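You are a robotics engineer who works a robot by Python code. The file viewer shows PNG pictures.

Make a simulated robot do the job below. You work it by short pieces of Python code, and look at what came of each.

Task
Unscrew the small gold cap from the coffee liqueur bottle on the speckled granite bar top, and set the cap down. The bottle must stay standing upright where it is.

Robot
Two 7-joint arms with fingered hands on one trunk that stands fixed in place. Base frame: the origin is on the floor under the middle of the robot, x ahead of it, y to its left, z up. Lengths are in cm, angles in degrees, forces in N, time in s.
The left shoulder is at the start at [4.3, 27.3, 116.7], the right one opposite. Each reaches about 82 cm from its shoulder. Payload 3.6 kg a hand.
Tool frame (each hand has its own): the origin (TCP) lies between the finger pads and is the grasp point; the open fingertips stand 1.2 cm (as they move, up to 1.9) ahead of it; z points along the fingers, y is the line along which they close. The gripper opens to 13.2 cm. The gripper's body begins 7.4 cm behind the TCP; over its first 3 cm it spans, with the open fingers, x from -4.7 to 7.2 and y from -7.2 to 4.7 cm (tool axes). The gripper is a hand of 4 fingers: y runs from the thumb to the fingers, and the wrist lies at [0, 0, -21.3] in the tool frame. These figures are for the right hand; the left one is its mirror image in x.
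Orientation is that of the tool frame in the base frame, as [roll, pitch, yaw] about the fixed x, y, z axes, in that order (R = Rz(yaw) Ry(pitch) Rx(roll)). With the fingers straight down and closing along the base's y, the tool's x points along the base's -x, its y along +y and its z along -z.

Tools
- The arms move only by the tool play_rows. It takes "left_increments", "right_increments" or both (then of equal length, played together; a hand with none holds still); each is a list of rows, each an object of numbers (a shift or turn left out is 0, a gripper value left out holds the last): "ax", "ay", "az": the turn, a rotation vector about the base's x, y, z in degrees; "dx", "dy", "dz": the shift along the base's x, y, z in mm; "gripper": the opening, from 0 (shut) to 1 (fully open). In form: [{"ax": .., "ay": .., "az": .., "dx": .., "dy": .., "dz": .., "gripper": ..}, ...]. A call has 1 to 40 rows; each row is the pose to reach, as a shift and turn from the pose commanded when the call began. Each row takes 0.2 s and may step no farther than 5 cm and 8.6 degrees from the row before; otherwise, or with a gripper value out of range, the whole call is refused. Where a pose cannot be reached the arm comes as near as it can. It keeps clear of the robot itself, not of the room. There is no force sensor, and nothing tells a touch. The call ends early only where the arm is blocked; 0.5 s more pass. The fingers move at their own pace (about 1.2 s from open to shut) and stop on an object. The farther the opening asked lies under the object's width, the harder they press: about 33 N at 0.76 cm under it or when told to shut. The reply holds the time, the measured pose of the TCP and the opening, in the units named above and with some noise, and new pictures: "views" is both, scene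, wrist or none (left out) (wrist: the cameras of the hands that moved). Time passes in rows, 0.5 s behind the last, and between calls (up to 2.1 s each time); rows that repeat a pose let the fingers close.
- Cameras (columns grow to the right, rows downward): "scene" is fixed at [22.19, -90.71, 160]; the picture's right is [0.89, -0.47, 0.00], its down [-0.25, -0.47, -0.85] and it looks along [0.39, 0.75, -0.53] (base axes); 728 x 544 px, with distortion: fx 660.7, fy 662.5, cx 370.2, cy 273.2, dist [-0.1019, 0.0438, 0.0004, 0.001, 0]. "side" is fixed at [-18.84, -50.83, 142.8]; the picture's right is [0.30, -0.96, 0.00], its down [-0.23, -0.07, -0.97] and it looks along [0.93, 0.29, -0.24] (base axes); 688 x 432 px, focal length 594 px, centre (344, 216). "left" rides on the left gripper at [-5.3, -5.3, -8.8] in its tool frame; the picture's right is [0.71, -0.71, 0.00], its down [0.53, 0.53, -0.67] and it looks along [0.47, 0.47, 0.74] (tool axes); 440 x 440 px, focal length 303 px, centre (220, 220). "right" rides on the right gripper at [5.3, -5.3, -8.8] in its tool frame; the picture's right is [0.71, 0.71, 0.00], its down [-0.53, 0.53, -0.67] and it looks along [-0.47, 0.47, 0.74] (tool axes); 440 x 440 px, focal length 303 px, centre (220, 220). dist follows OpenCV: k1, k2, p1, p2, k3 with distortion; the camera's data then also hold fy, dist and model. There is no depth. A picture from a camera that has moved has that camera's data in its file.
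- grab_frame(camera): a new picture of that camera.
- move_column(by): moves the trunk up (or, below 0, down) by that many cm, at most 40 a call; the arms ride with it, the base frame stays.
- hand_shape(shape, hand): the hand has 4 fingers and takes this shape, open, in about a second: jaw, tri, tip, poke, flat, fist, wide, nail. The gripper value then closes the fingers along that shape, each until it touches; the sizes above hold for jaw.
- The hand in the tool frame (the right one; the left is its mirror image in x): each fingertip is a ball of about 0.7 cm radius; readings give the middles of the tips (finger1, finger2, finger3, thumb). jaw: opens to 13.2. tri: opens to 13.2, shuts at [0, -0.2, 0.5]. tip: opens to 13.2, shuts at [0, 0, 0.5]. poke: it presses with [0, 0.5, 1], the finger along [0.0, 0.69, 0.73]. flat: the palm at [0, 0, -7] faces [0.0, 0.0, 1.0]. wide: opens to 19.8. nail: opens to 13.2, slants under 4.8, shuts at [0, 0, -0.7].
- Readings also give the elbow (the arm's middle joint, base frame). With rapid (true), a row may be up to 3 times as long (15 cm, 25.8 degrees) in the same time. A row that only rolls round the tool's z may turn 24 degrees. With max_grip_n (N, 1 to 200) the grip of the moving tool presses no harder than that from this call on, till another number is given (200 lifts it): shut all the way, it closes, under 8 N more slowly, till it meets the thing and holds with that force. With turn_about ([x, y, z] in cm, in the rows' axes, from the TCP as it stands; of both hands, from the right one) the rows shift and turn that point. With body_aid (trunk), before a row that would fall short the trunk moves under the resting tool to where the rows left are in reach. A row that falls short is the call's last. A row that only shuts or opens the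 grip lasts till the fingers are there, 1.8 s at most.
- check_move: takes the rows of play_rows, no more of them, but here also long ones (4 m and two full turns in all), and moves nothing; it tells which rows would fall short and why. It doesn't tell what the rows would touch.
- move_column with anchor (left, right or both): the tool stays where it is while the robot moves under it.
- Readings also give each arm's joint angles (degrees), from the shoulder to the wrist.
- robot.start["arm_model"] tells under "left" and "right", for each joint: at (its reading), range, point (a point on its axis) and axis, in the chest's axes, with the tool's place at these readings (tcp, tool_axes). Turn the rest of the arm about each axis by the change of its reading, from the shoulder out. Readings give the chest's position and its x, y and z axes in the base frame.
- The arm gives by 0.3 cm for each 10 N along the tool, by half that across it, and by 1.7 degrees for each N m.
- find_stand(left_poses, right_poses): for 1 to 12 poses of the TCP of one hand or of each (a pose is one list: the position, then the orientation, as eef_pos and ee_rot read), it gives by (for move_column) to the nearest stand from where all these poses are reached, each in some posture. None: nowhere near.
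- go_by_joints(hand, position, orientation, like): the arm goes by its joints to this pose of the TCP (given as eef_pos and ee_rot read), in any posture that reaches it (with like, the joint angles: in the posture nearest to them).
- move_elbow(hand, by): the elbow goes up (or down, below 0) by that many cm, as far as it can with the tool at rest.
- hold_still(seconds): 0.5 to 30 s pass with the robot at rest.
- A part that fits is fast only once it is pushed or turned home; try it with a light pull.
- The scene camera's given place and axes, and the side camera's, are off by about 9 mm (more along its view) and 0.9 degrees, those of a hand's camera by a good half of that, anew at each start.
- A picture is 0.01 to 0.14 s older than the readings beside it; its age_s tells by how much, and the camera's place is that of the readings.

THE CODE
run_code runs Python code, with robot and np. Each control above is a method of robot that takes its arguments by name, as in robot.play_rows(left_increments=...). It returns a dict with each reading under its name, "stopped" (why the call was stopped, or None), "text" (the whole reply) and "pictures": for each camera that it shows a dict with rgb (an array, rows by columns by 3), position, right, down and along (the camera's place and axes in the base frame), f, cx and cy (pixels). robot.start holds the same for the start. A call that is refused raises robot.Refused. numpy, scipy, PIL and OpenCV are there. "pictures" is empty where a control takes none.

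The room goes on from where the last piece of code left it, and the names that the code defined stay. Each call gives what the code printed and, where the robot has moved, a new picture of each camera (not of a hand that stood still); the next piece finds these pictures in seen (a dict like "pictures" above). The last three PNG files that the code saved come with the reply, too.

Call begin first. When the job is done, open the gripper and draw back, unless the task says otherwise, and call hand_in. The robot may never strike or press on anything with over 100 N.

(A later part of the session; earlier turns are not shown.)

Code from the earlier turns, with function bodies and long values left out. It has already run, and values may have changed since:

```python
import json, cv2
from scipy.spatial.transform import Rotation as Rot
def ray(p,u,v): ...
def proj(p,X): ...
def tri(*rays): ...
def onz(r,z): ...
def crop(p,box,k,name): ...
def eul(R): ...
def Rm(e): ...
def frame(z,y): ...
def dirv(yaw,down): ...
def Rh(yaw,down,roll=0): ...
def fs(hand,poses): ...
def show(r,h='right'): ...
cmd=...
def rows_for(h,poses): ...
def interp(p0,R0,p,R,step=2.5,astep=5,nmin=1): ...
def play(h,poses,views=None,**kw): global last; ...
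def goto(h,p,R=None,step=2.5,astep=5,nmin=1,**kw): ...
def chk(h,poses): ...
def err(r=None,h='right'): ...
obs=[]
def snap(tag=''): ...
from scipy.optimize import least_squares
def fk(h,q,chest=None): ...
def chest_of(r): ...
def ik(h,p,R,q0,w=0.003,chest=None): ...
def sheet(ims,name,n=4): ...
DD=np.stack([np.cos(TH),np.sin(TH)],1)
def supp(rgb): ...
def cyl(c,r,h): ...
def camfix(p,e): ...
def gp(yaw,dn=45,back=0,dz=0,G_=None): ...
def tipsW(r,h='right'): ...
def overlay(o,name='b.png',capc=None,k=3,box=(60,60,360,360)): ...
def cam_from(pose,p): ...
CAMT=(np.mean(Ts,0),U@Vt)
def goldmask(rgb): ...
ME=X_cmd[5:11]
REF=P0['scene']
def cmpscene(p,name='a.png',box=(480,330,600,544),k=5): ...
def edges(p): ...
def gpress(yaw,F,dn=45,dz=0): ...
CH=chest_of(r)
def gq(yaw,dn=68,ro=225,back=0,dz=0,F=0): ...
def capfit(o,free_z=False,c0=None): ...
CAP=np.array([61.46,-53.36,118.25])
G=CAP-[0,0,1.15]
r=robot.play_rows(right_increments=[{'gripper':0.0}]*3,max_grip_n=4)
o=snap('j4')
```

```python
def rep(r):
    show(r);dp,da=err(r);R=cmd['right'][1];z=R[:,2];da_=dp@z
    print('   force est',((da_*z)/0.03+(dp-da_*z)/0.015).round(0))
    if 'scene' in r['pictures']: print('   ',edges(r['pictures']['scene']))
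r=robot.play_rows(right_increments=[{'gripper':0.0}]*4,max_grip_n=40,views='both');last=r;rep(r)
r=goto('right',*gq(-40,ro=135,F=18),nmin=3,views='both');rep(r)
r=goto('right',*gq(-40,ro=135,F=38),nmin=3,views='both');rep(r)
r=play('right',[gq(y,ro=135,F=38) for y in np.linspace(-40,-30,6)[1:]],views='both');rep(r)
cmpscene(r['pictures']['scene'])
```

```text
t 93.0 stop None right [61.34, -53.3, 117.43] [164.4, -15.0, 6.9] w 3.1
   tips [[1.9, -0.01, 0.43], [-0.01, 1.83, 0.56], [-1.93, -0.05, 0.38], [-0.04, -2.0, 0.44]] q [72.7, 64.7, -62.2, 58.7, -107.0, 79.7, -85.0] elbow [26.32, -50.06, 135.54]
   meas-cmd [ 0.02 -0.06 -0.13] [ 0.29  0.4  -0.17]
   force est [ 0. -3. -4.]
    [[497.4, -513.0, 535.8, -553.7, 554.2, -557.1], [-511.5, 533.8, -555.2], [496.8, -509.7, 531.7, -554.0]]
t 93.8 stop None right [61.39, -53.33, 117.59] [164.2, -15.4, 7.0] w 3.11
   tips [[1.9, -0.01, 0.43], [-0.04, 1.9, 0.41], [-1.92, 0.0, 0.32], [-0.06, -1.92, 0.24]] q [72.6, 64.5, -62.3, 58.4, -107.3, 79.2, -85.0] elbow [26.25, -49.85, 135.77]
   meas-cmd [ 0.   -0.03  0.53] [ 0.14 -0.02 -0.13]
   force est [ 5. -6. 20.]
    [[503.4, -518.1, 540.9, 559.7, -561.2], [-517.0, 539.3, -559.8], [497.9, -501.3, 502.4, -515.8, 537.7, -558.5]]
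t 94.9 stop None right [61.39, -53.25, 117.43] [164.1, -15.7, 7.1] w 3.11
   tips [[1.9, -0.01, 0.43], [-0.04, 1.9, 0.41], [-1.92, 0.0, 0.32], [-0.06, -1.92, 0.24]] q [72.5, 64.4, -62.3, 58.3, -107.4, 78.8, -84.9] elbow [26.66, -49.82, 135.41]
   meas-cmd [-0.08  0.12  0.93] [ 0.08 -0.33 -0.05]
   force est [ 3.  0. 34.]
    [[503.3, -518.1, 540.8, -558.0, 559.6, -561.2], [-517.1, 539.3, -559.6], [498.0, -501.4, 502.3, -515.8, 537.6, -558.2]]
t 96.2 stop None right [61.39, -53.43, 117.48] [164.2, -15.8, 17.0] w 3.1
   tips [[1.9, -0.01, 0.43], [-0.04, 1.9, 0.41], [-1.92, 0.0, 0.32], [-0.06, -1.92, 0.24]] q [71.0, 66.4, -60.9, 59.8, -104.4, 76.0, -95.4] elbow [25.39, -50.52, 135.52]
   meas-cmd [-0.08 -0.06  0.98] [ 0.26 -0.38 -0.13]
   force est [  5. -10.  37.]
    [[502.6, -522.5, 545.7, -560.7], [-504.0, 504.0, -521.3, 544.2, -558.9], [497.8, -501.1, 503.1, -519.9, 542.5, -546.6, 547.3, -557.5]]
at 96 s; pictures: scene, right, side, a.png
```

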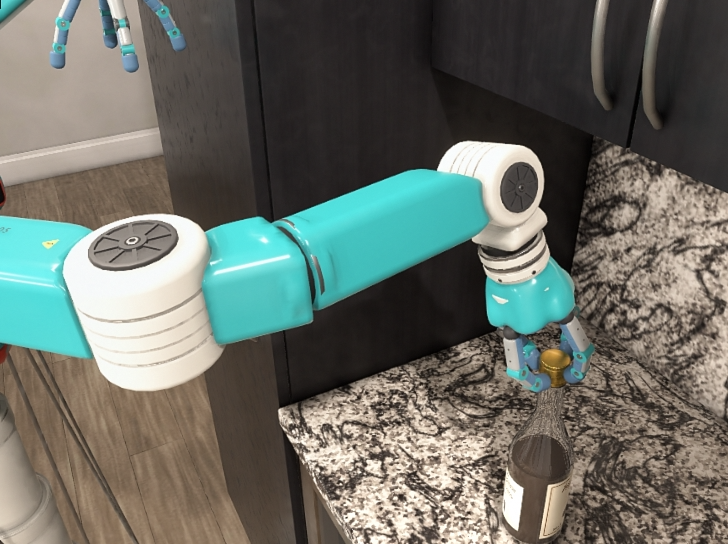

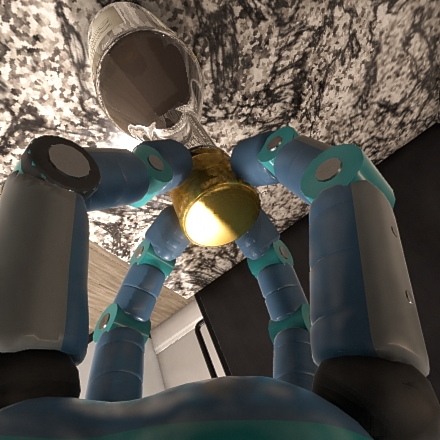

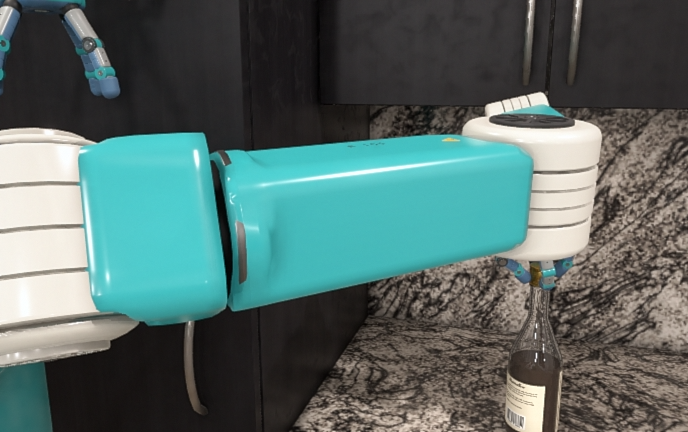

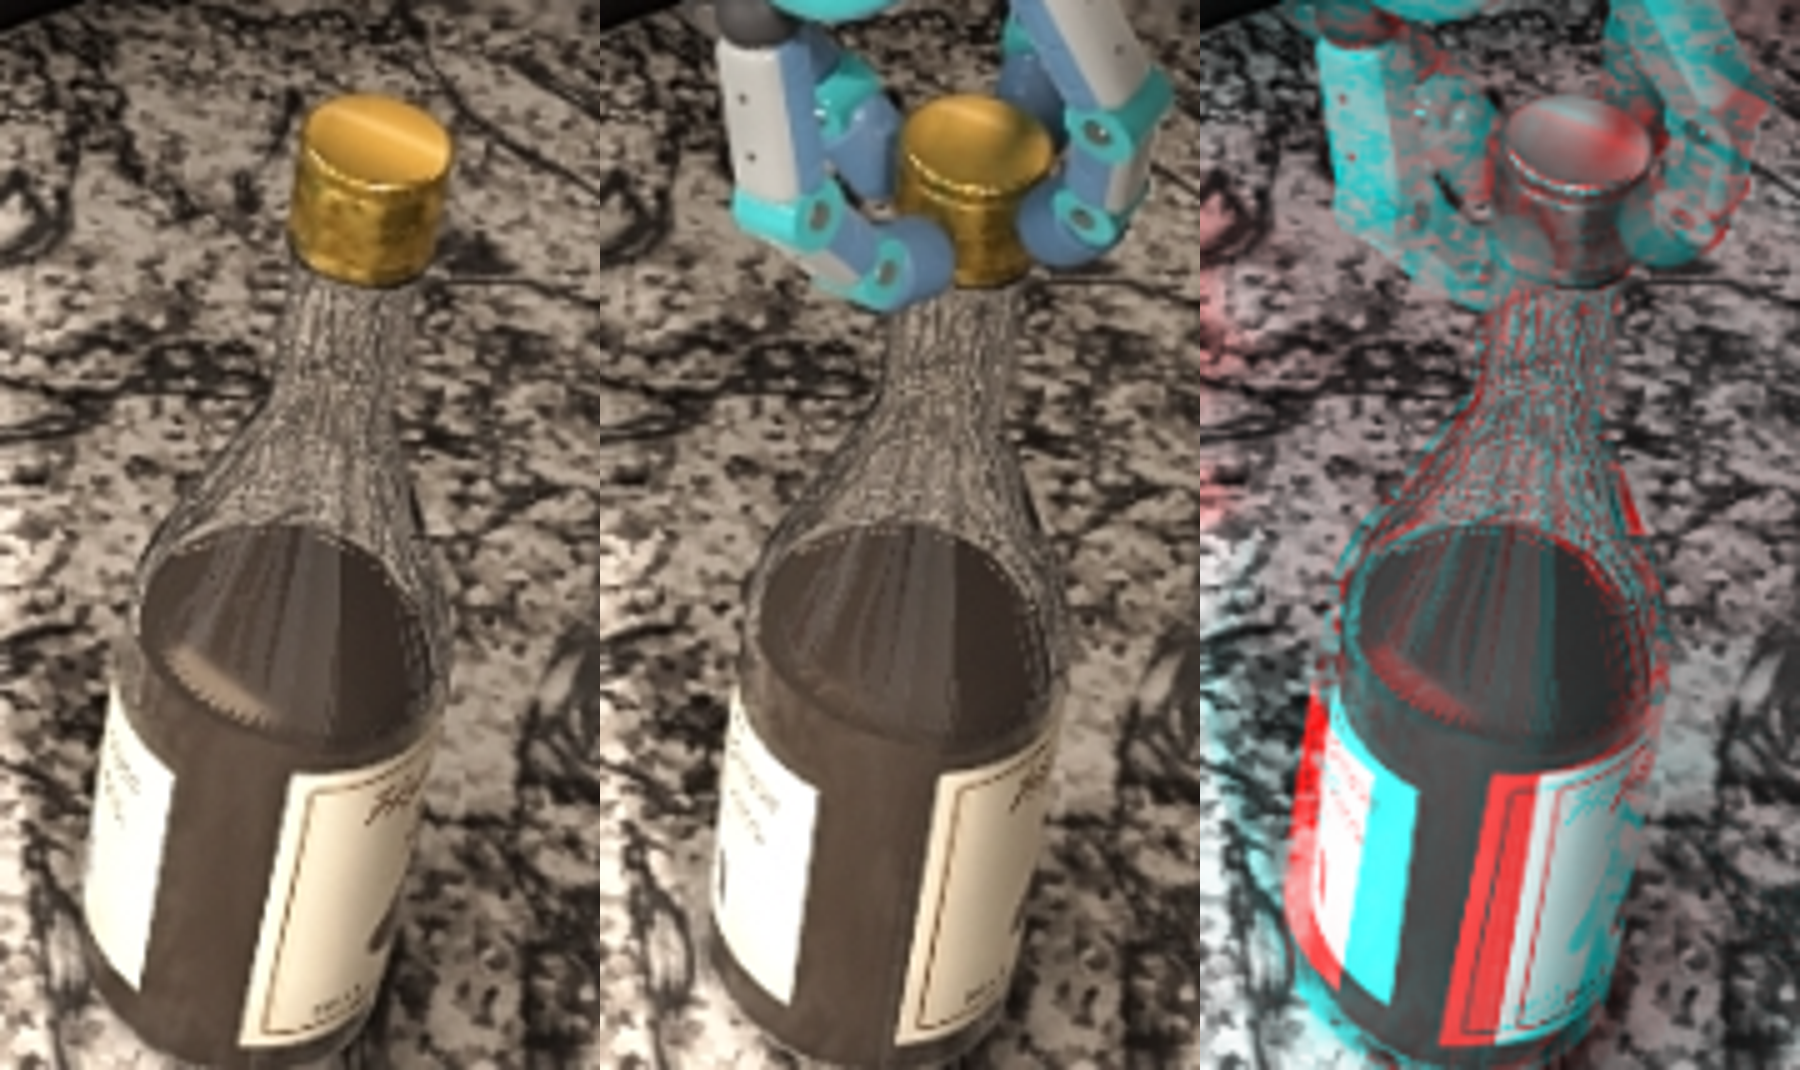

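```python
r=play('right',[gq(y,ro=135,F=38) for y in np.linspace(-30,-40,6)[1:]],views='both');rep(r)
G0=G.copy()
ps=[]
for t in np.linspace(0,1,7)[1:]:
    G=G0+t*np.array([0.7,-0.2,0]);ps.append(gq(-40,ro=135,F=38-28*t))
r=play('right',ps,views='both');rep(r)
r=robot.play_rows(right_increments=[{'gripper':0.0}]*3,max_grip_n=10,views='both');last=r;rep(r)
r=goto('right',*gq(-40,ro=135,F=2),nmin=2)
r=robot.play_rows(right_increments=[{'gripper':0.0}]*3,max_grip_n=2,views='both');last=r;rep(r)
r=robot.play_rows(right_increments=[{'gripper':g} for g in (0.24,0.27,0.3,0.35,0.4,0.45)],views='both');last=r;rep(r)
robot.hold_still(seconds=1.0)
o=snap('rel2');print(capfit(o));cmpscene(o['pics']['scene'])
```

```text
t 97.6 stop None right [61.32, -53.24, 117.58] [164.0, -15.5, 7.3] w 3.1
   tips [[1.9, -0.01, 0.43], [-0.04, 1.9, 0.41], [-1.92, 0.0, 0.32], [-0.06, -1.92, 0.24]] q [72.5, 64.5, -62.4, 58.4, -107.3, 78.8, -85.2] elbow [26.38, -49.58, 135.76]
   meas-cmd [-0.15  0.13  1.08] [-0.04 -0.15  0.12]
   force est [ 0. -0. 39.]
    [[502.5, -518.0, 540.5, -557.7, 559.3, -560.9], [-516.8, 539.1, -559.7], [498.5, -500.6, 501.8, -515.5, 537.4, -541.9, 542.2, -557.6]]
t 99.3 stop None right [61.95, -53.44, 117.47] [164.4, -14.8, 7.2] w 3.05
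   tips [[1.9, -0.01, 0.43], [-0.04, 1.9, 0.41], [-1.92, 0.0, 0.32], [-0.01, -1.88, 0.37]] q [73.6, 62.9, -62.6, 54.9, -107.0, 79.3, -87.1] elbow [27.12, -49.07, 135.66]
   meas-cmd [-0.11  0.03  0.19] [0.26 0.6  0.13]
   force est [-5.  1.  6.]
    [[503.5, -519.6, 542.4, -546.9, 547.1, -559.5, 561.1, -562.5], [-517.8, 540.5, -560.8], [497.9, -501.3, 502.5, -516.3, 538.6, -559.1]]
t 101.1 stop None right [62.1, -53.44, 117.54] [164.2, -15.2, 7.1] w 2.99
   tips [[2.03, -0.03, 0.58], [-0.04, 1.98, 0.48], [-2.11, -0.12, 0.52], [0.0, -2.04, 0.5]] q [73.6, 62.8, -62.6, 54.9, -107.2, 79.1, -87.0] elbow [27.12, -49.07, 135.66]
   meas-cmd [0.04 0.03 0.26] [ 0.12  0.18 -0.03]
   force est [ 5.  0. 10.]
    [[503.7, -519.8, 542.7, -559.6, 561.6, -563.2], [-518.5, 540.8, -560.9], [497.9, -501.4, 503.1, -516.8, 539.1, -559.2]]
t 103.1 stop None right [62.11, -53.46, 117.6] [164.1, -15.3, 7.2] w 3.18
   tips [[2.09, 0.02, 0.49], [-0.05, 2.13, 0.46], [-2.11, -0.12, 0.52], [-0.04, -2.22, 0.43]] q [73.6, 63.0, -62.6, 55.4, -107.3, 79.1, -86.7] elbow [26.95, -48.93, 135.83]
   meas-cmd [ 0.09 -0.01  0.09] [0.03 0.07 0.05]
   force est [ 6. -1.  4.]
    [[503.8, -519.8, 542.8, -559.7, 561.6, -563.2], [-518.6, 540.9], [497.9, -501.5, 503.1, -516.8, 539.1, -559.1]]
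t 105.5 stop None right [62.14, -53.44, 117.6] [164.0, -15.3, 7.2] w 5.88
   tips [[3.57, -0.02, 0.47], [0.02, 3.63, 0.51], [-3.58, -0.04, 0.5], [0.02, -3.59, 0.49]] q [73.5, 63.1, -62.6, 55.6, -107.4, 79.0, -86.5] elbow [26.85, -49.03, 135.57]
   meas-cmd [0.12 0.01 0.09] [-0.06  0.05  0.02]
   force est [ 8. -0.  4.]
    [[504.3, -520.8, 544.0, -560.5], [-518.8, 541.6], [497.7, -501.4, 503.1, -517.0, 539.6]]
(array([ 62.09, -54.1 , 118.25]), np.float64(0.95))
at 107 s; pictures: scene, right, side, a.png
```

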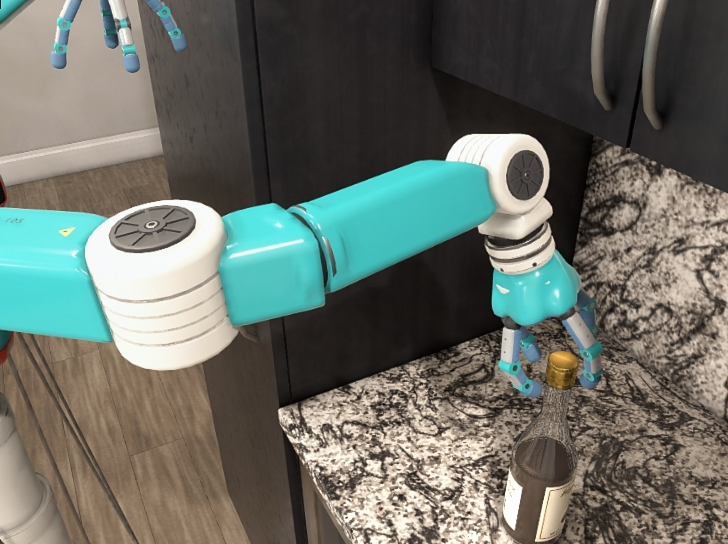

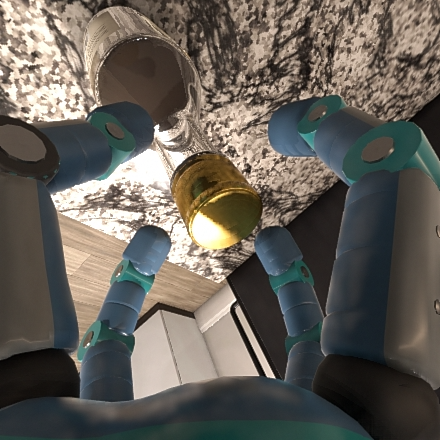

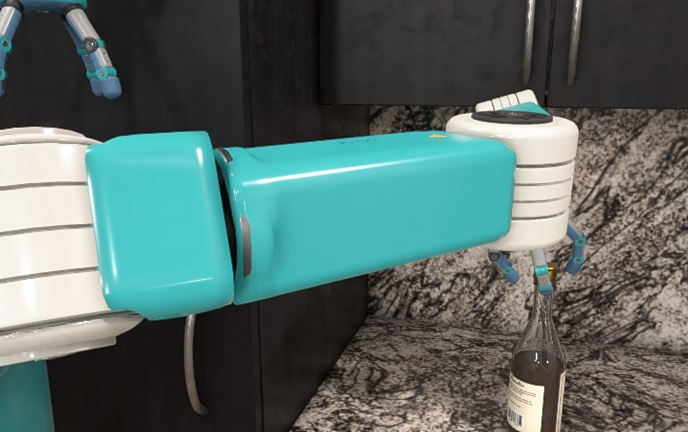

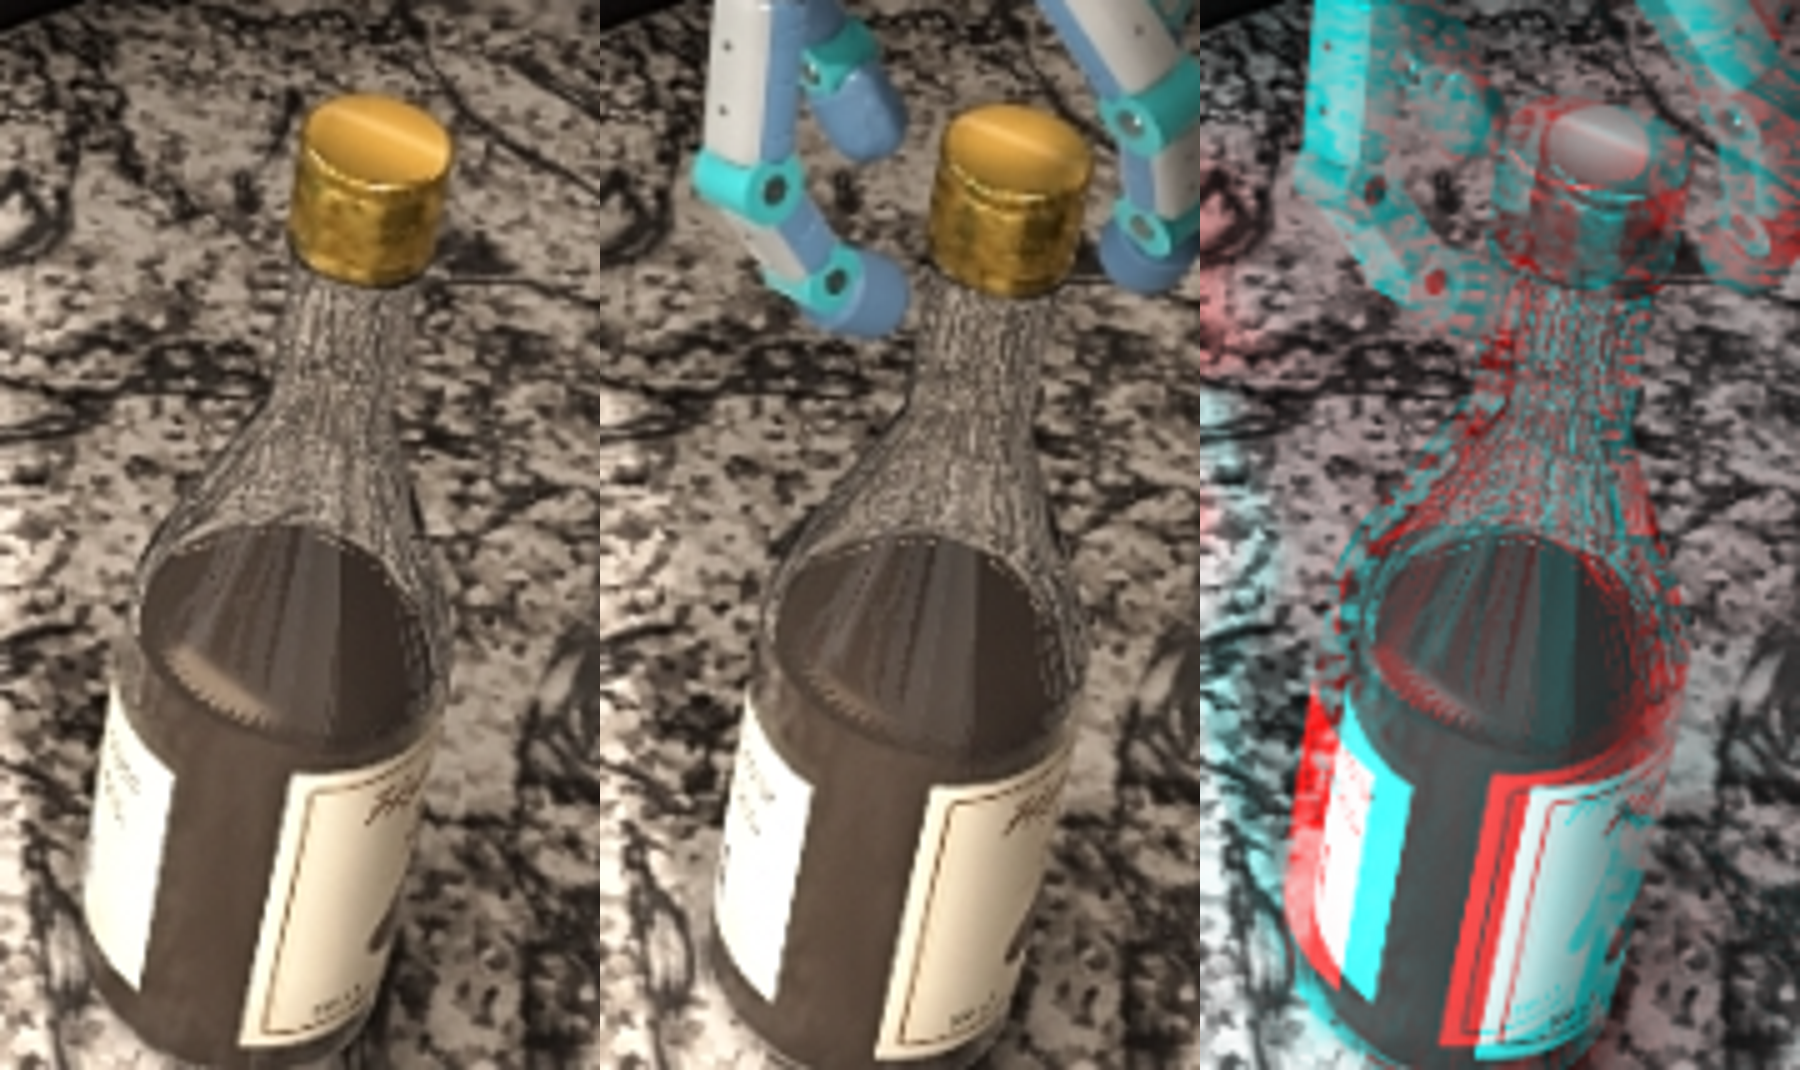

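```python
from scipy.ndimage import map_coordinates,gaussian_filter
def goldness(rgb):
    f=rgb.astype(float)+8;return (np.minimum(f[...,0],f[...,1]*1.35)-f[...,2])/(f.max(2))
def cap_px(p,c0):
    g=gaussian_filter(goldness(p['rgb']),0.6);blue=(p['rgb'][...,2].astype(int)-p['rgb'][...,0]>5)
    c=np.array(c0,float)
    for it in range(2):
        pts=[]
        for a in np.radians(np.arange(175,375,5)):
            rr=np.arange(0.5,1.5,0.02);u=c[0]+15*rr*np.cos(a);v=c[1]+9.3*rr*np.sin(a)
            s=map_coordinates(g,[v,u],order=1);k=np.nonzero((s[:-1]>=0.42)&(s[1:]<0.42))[0]
            if len(k):
                k=k[0];t=(s[k]-0.42)/(s[k]-s[k+1]);pts.append((u[k]+t*(u[k+1]-u[k]),v[k]+t*(v[k+1]-v[k])))
        pts=np.array(pts)
        def f(x):
            d=(pts-x)@ROT2;return (np.hypot(d[:,0]/EA,d[:,1]/EB)-1)*11
        s=least_squares(f,c,loss='cauchy',f_scale=0.25);c=s.x
    return c,pts,np.median(np.abs(s.fun))
EA,EB=15,9.3;ROT2=np.eye(2)
c,pts,e=cap_px(REF,(555.3,357.5))
def f(x):
    a=x[4];Rr=np.array([[np.cos(a),-np.sin(a)],[np.sin(a),np.cos(a)]]);d=(pts-x[:2])@Rr;return np.r_[(np.hypot(d[:,0]/x[2],d[:,1]/x[3])-1)*11,(x[3]-9.3)*3]
s=least_squares(f,[*c,15,9.3,0.1]);print(s.x,np.abs(s.fun).mean())
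EA,EB,a=s.x[2:];ROT2=np.array([[np.cos(a),-np.sin(a)],[np.sin(a),np.cos(a)]])
c00=cap_px(REF,(555.3,357.5))[0];W0=onz(ray(REF,*c00),117.3)
def capxy(p,guess=None,z=118.25):
    g=np.array(CAP[:2] if guess is None else guess)
    c0=proj(p,np.r_[W0[:2]+g-[61.62,-53.33],z-0.95])[0]
    c,_,e=cap_px(p,c0);return (onz(ray(p,*c),z-0.95)-W0)[:2]+[61.62,-53.33],e
for o in obs:
    g=(62.1,-54) if o['tag']=='rel2' else (61.5,-53.3)
    try: xy,e=capxy(o['pics']['scene'],g);print(o['tag'],xy.round(2),round(e,2))
    except Exception as ex: print(o['tag'],ex)
```

```text
[5.55010730e+02 3.57498777e+02 1.57880878e+01 9.35815249e+00
 1.62226109e-01] 0.2165102625340653
a [ 61.62 -53.33] 0.18
back [ 61.63 -53.32] 0.17
v-24_45 [ 61.62 -53.34] 0.18
v15_45 operands could not be broadcast together with shapes (0,) (2,) 
v15_20 [ 61.62 -53.34] 0.18
v-24_20 [ 61.63 -53.32] 0.17
v-60_20 [ 61.63 -53.32] 0.18
v-60_45 [ 61.63 -53.33] 0.16
v-24_45 [ 61.63 -53.33] 0.16
around [ 61.57 -53.39] 0.23
grip4 [ 61.5  -53.46] 0.15
rel1 [ 61.42 -53.4 ] 0.31
j0 [ 61.52 -53.31] 0.19
j1 [ 61.5  -53.32] 0.2
j2 [ 61.5  -53.32] 0.18
j3 [ 61.47 -53.31] 0.19
j4 [ 61.49 -53.35] 0.49
rel2 [ 62.18 -53.94] 0.28
at 107 s; pictures: none, as the robot has not moved
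```

```python
def lab(p):
    g=gaussian_filter(p['rgb'].astype(float).mean(2),0.5);o=[]
    for v in (500,512):
        row=g[v-2:v+3].mean(0);c=[]
        for u in range(496,572):
            if (row[u]-135)*(row[u+1]-135)<0: c.append((u+(135-row[u])/(row[u+1]-row[u]),row[u+1]>row[u]))
        gaps=[(b[0]-a[0],a[0],b[0]) for a,b in zip(c[:-1],c[1:]) if (not a[1]) and b[1]]
        if gaps: o+=list(max(gaps)[1:])
    return np.round(o,1)
def rep(r,tag=''):
    dp=np.array(r['right_eef_pos'])-cmd['right'][0];R=cmd['right'][1];da=Rot.from_matrix(Rm(r['right_ee_rot'])@R.T).as_rotvec(degrees=True)
    z=R[:,2];a=dp@z;t=np.array(r['right_fingertips'])
    s=f"{tag} F{((a*z)/0.03+(dp-a*z)/0.015).round(0)} da{da.round(2)} tips {t[0,0]},{t[1,1]},{t[2,0]},{t[3,1]} z{t[:,2].mean():.2f} tcpz {r['right_eef_pos'][2]}"
    if 'scene' in r['pictures']:
        try: xy,e=capxy(r['pictures']['scene']);s+=f" cap {xy.round(2)} ({e:.2f})"
        except Exception: s+=' cap ?'
        s+=f" lab {lab(r['pictures']['scene'])}"
    print(s,r['stopped'] or '')
def grip(n,k=2):
    global last
    r=robot.play_rows(right_increments=[{'gripper':0.0}]*k,max_grip_n=n,views='both');last=r;return r
CAP=np.array([62.1,-54.0,118.25]);G=CAP-[0,0,1.15]
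r=goto('right',*gq(-40,ro=135),views='both');rep(r,'open')
REF2=r['pictures']['scene']
r=robot.play_rows(right_increments=[{'gripper':0.3}])
rep(grip(4,3),'g4')
rep(goto('right',*gq(-40,ro=135,F=10),nmin=2,views='both'),'F10')
rep(grip(12),'g12')
rep(goto('right',*gq(-40,ro=135,F=24),nmin=2,views='both'),'F24')
rep(grip(22),'g22')
rep(goto('right',*gq(-40,ro=135,F=40),nmin=2,views='both'),'F40')
r=grip(40);rep(r,'g40')
REF0=REF;REF=REF2;cmpscene(r['pictures']['scene'],box=(485,330,605,544))
```

```text
open F[-0. -2.  4.] da[-0.06  0.05  0.02] tips 3.57,3.63,-3.58,-3.59 z0.49 tcpz 117.66 cap [ 62.16 -53.94] (0.31) lab [520.  542.7 517.8 540.2] 
g4 F[0. 1. 3.] da[0.03 0.07 0.05] tips 2.18,2.11,-2.04,-2.16 z0.55 tcpz 117.66 cap [ 62.17 -53.97] (0.57) lab [520.  542.7 517.8 540.2] 
F10 F[ 5.  7. 10.] da[-0.05 -0.05  0.02] tips 2.12,2.11,-2.04,-2.16 z0.59 tcpz 117.56 cap [ 62.24 -53.98] (0.48) lab [520.2 542.9 517.8 540.2] 
g12 F[5. 5. 9.] da[0.03 0.07 0.05] tips 2.02,2.0,-1.98,-1.98 z0.51 tcpz 117.53 cap [ 62.23 -53.97] (0.51) lab [520.  542.8 517.8 540.2] 
F24 F[-1.  4. 21.] da[-0.04 -0.15  0.12] tips 2.02,2.0,-1.98,-1.98 z0.51 tcpz 117.49 cap [ 61.93 -53.79] (0.71) lab [520.3 542.9 517.9 540.3] 
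g22 F[-3.  5. 19.] da[ 0.05 -0.03  0.05] tips 2.02,1.98,-1.92,-1.92 z0.47 tcpz 117.45 cap [ 62.24 -54.02] (0.55) lab [520.5 543.2 518.1 540.4] 
F40 F[-3.  9. 32.] da[ 0.07 -0.23  0.05] tips 2.02,1.98,-1.92,-1.84 z0.45 tcpz 117.38 cap [ 62.26 -54.02] (0.61) lab [520.6 543.3 518.3 540.5] 
g40 F[-3. 10. 30.] da[ 0.25 -0.11  0.  ] tips 1.9,1.98,-1.9,-1.78 z0.39 tcpz 117.34 cap [ 62.25 -54.02] (0.64) lab [520.6 543.2 518.3 540.5]
at 115 s; pictures: scene, right, side, a.png
```

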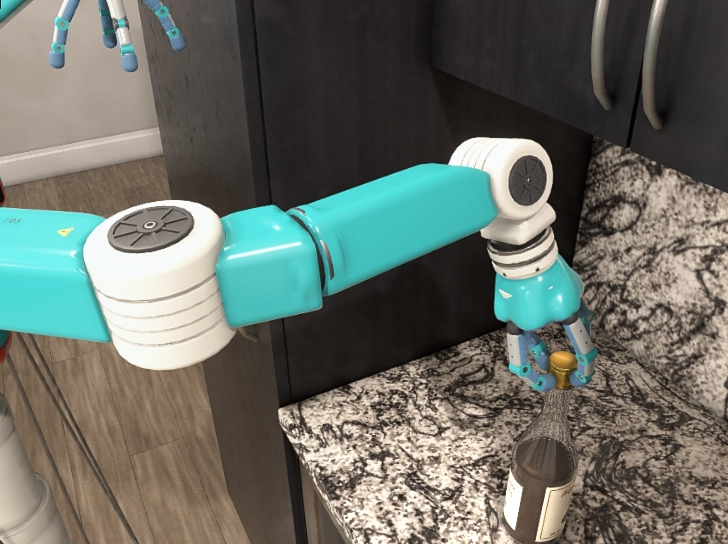

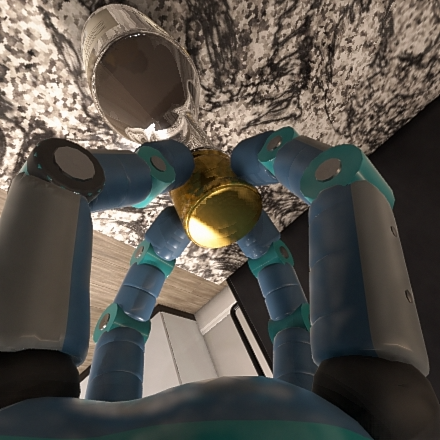

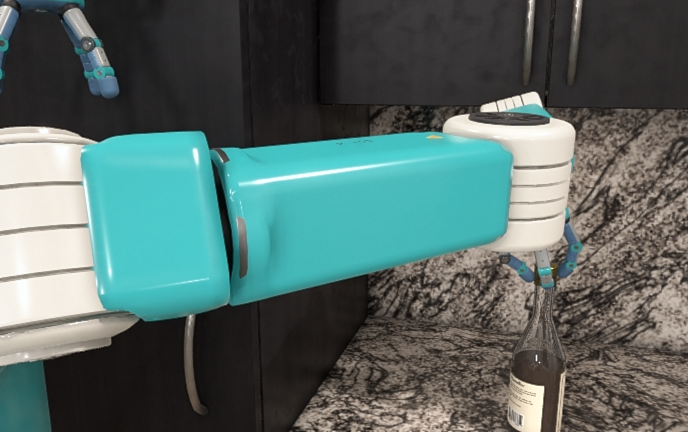

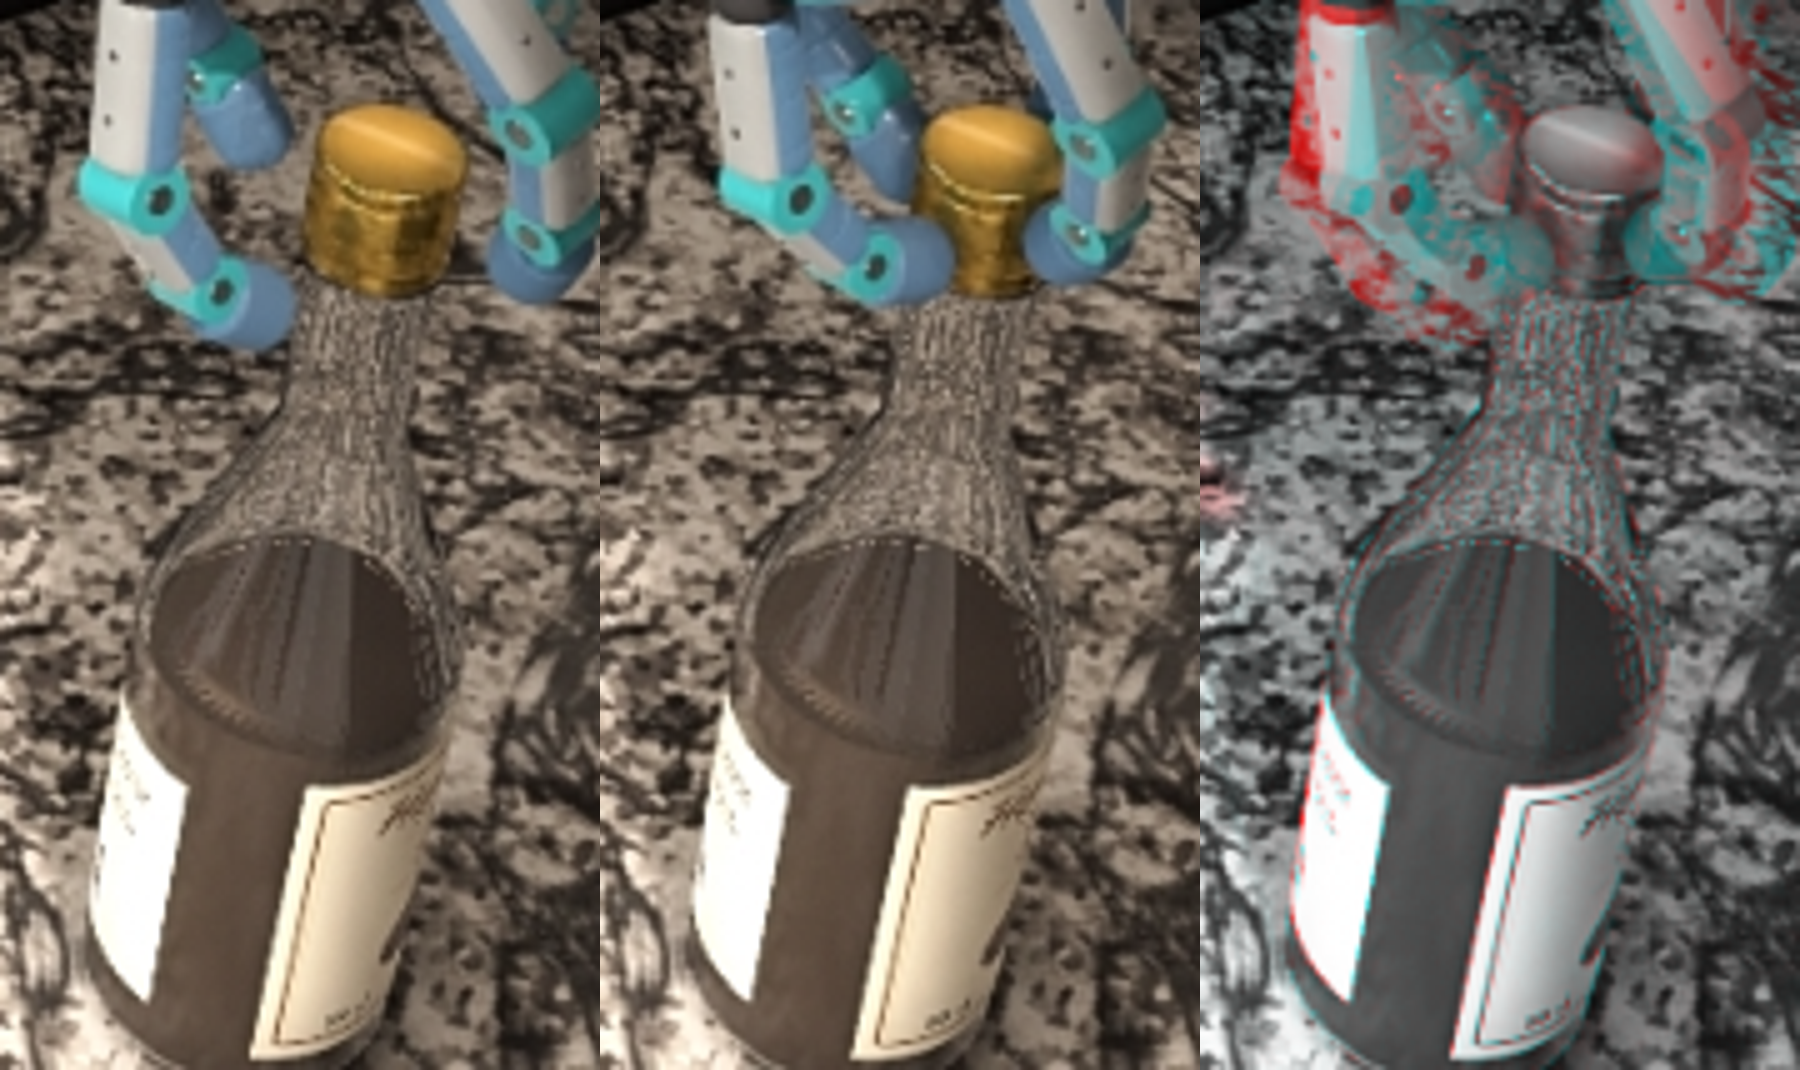

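```python
def shift(a,b,box,mask=None):
    A=cv2.GaussianBlur(a.astype(np.float32).mean(2),(0,0),0.9);B=cv2.GaussianBlur(b.astype(np.float32).mean(2),(0,0),0.9)
    vv,uu=np.mgrid[box[1]:box[3],box[0]:box[2]];T=A[vv,uu].ravel()
    def f(x): return (x[2]*map_coordinates(B,[vv.ravel()+x[1],uu.ravel()+x[0]],order=3,prefilter=False)+x[3]-T0)/10
    T0=map_coordinates(A,[vv.ravel(),uu.ravel()],order=3,prefilter=False)
    s=least_squares(f,[0.01,0.01,1,0],loss='soft_l1',diff_step=None,x_scale=[1,1,.1,10],jac='3-point') if False else None
    x=np.zeros(2)
    for it in range(15):
        W=lambda dx,dy: map_coordinates(B,[vv.ravel()+x[1]+dy,uu.ravel()+x[0]+dx],order=3,prefilter=False).astype(float)
        I=W(0,0);J=np.stack([(W(.25,0)-W(-.25,0))*2,(W(0,.25)-W(0,-.25))*2,I,np.ones_like(I)],1)
        sol=np.linalg.lstsq(J,T0,rcond=None)[0];x+=np.clip(sol[:2]/sol[2],-1,1)
    return x.round(2)
def lean(p):
    return dict(cap=shift(REF['rgb'],p['rgb'],(551,349,572,357)),top=shift(REF['rgb'],p['rgb'],(514,478,566,494)),bot=shift(REF['rgb'],p['rgb'],(507,520,552,543)))
print(lean(last['pictures']['scene']))
G=G+[-0.08,0.1,0]
r=goto('right',*gq(-40,ro=135,F=44),nmin=2,views='both');rep(r,'adj');print(lean(r['pictures']['scene']))
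```

```text
{'cap': array([0.34, 0.17]), 'top': array([0.45, 0.09]), 'bot': array([0.36, 0.03])}
adj F[-1.  5. 35.] da[ 0.26 -0.21  0.  ] tips 2.0,1.98,-1.9,-1.78 z0.40 tcpz 117.33 cap [ 62.24 -54.  ] (0.53) lab [520.4 543.  518.  540.4] 
{'cap': array([0.11, 0.17]), 'top': array([0.25, 0.1 ]), 'bot': array([0.26, 0.05])}
at 115 s; pictures: scene, side
```

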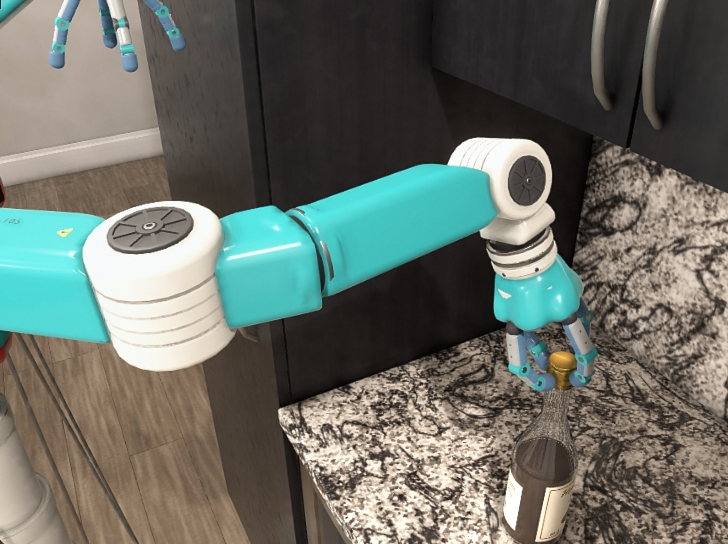

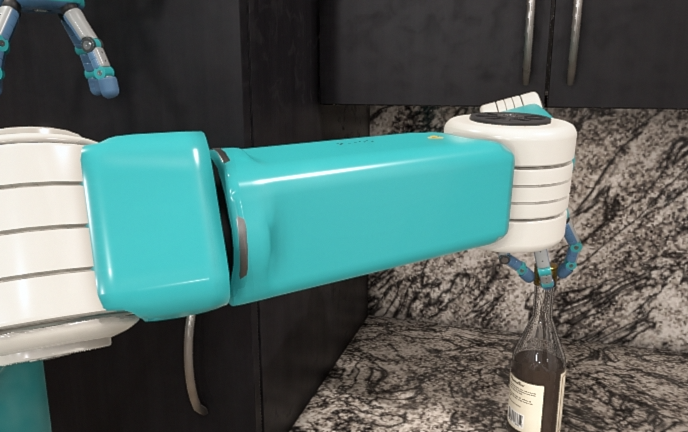

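```python
for y in (-37,-34,-31,-28):
    r=goto('right',*gq(y,ro=135,F=46),nmin=2,views='both');rep(r,f'y{y}');print('     ',lean(r['pictures']['scene']))
cmpscene(r['pictures']['scene'],box=(485,330,605,544))
```

```text
y-37 F[ 0.  1. 35.] da[ 0.5  -0.36 -0.24] tips 2.0,1.98,-1.9,-1.78 z0.40 tcpz 117.26 cap [ 61.94 -53.91] (0.45) lab [521.3 544.1 519.  541.4] 
      {'cap': array([-0.03, -0.01]), 'top': array([0.99, 0.06]), 'bot': array([1.04, 0.2 ])}
y-34 F[12.  6. 37.] da[ 0.3  -0.28 -0.6 ] tips 2.0,1.98,-1.9,-1.93 z0.42 tcpz 117.27 cap [ 62.   -53.94] (0.52) lab [522.5 545.4 520.5 543. ] 
      {'cap': array([-0.75, -0.51]), 'top': array([ 2.07, -0.32]), 'bot': array([2.33, 0.05])}
y-31 F[11.  9. 36.] da[ 0.25 -0.39 -0.53] tips 2.0,1.98,-1.9,-1.93 z0.42 tcpz 117.27 cap [ 62.02 -54.01] (0.71) lab [523.5 546.5 521.3 544.1] 
      {'cap': array([-1.51, -0.93]), 'top': array([ 2.89, -0.42]), 'bot': array([3.08, 0.24])}
y-28 F[ 8. 12. 35.] da[ 0.27 -0.37 -0.53] tips 1.88,1.98,-1.9,-1.93 z0.40 tcpz 117.26 cap [ 62.02 -54.02] (0.74) lab [524.5 547.6 522.  545. ] 
      {'cap': array([-2.53, -1.14]), 'top': array([ 3.58, -0.08]), 'bot': array([3.76, 0.78])}
at 119 s; pictures: scene, right, side, a.png
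```

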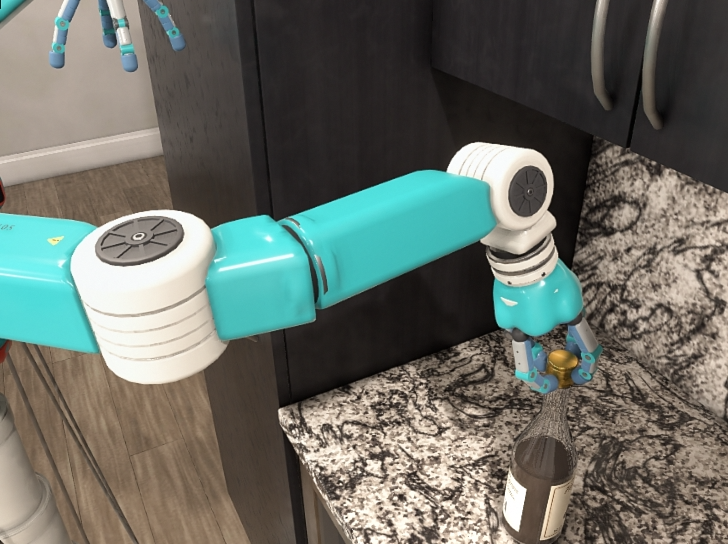

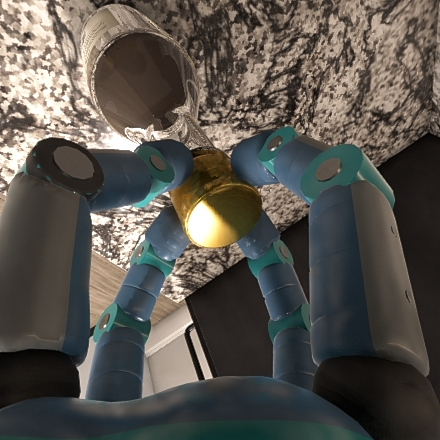

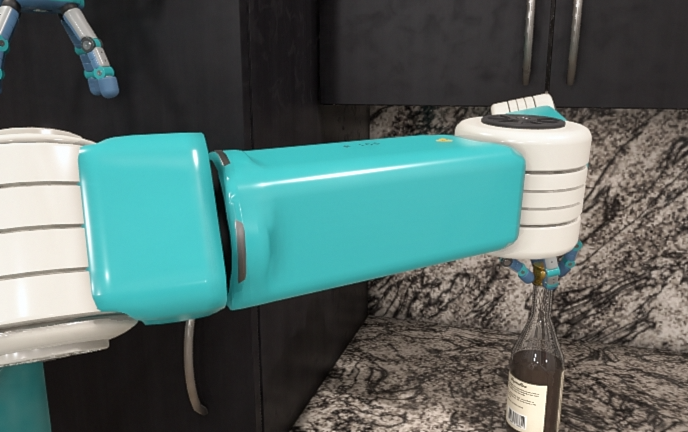

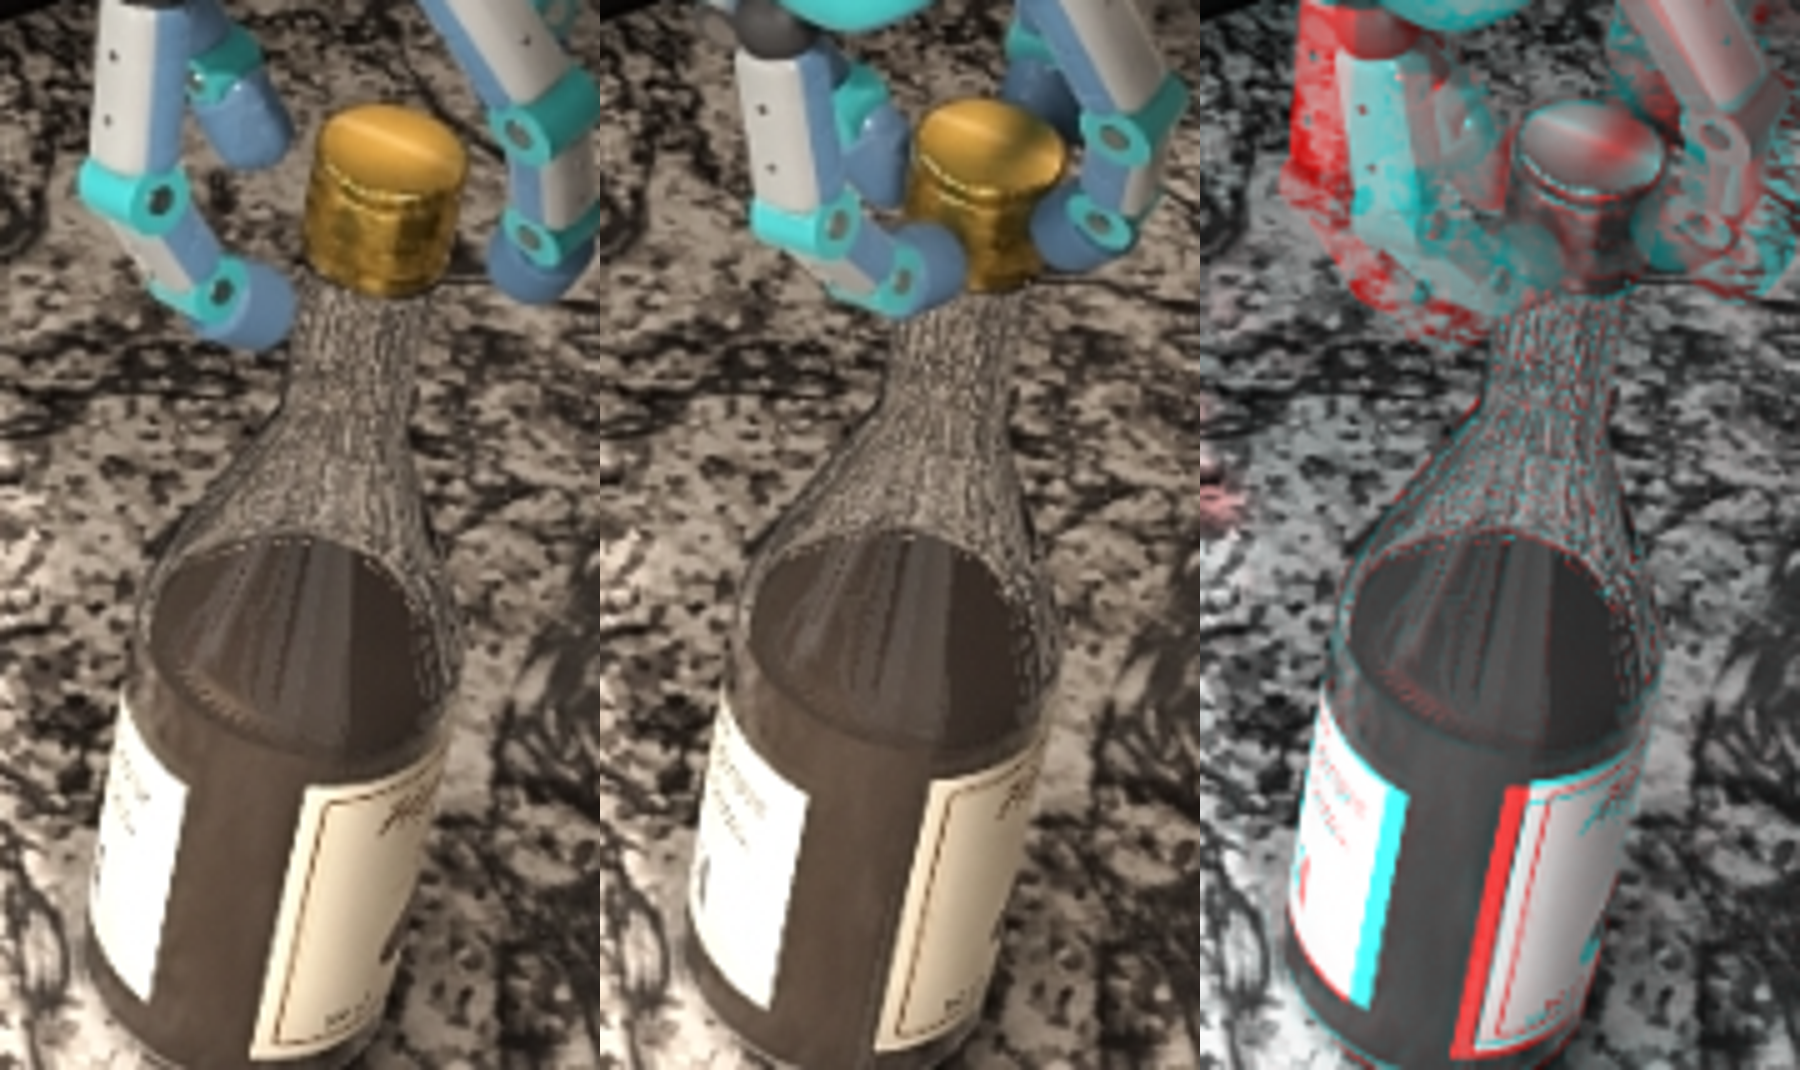

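```python
for F in (56,65,73):
    r=goto('right',*gq(-28,ro=135,F=F),nmin=2,views='both');rep(r,f'F{F}');print('     ',lean(r['pictures']['scene']))
for y in (-25,-22,-19,-16):
    r=goto('right',*gq(y,ro=135,F=73),nmin=1,views='both');rep(r,f'y{y}')
cmpscene(r['pictures']['scene'],box=(485,330,605,544))
```

```text
F56 F[ 9. 12. 45.] da[ 0.24 -0.28 -0.53] tips 1.88,1.98,-1.9,-1.93 z0.40 tcpz 117.24 cap [ 62.02 -54.03] (0.70) lab [524.6 547.8 522.3 545.1] 
      {'cap': array([-2.58, -1.21]), 'top': array([3.71, 0.03]), 'bot': array([3.88, 0.74])}
F65 F[ 6. 19. 53.] da[ 0.12 -0.53 -0.38] tips 2.04,1.98,-1.9,-1.79 z0.43 tcpz 117.24 cap [ 62.04 -54.04] (0.55) lab [524.7 548.  522.4 545.3] 
      {'cap': array([-2.71, -1.28]), 'top': array([3.84, 0.03]), 'bot': array([3.98, 0.77])}
F73 F[ 8. 19. 61.] da[ 0.07 -0.65 -0.31] tips 2.04,1.98,-1.9,-1.8 z0.39 tcpz 117.23 cap [ 62.07 -54.06] (0.56) lab [524.8 548.2 522.5 545.4] 
      {'cap': array([-2.58, -1.24]), 'top': array([3.99, 0.02]), 'bot': array([4.08, 0.82])}
y-25 F[ 9. 19. 60.] da[ 0.11 -0.43 -0.58] tips 2.04,2.11,-1.86,-1.68 z0.40 tcpz 117.2 cap [ 62.13 -54.08] (0.48) lab [525.6 548.9 523.2 546.2] 
y-22 F[13.  4. 56.] da[ 0.27 -0.47 -0.05] tips 2.04,2.11,-1.86,-1.68 z0.40 tcpz 117.03 cap [ 62.24 -54.15] (0.47) lab [528.7 552.2 526.5 549.5] 
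y-19 F[11.  3. 55.] da[-0.06 -0.42 -0.43] tips 2.04,2.11,-1.86,-1.68 z0.40 tcpz 117.02 cap [ 62.36 -54.  ] (0.34) lab [529.1 552.6 526.8 549.8] 
y-16 F[ 6.  6. 56.] da[ 0.01 -0.5  -0.73] tips 2.04,2.11,-1.86,-1.54 z0.35 tcpz 117.08 cap [ 62.29 -54.14] (0.60) lab [531.  554.5 528.7 551.7]
at 124 s; pictures: scene, right, side, a.png
```

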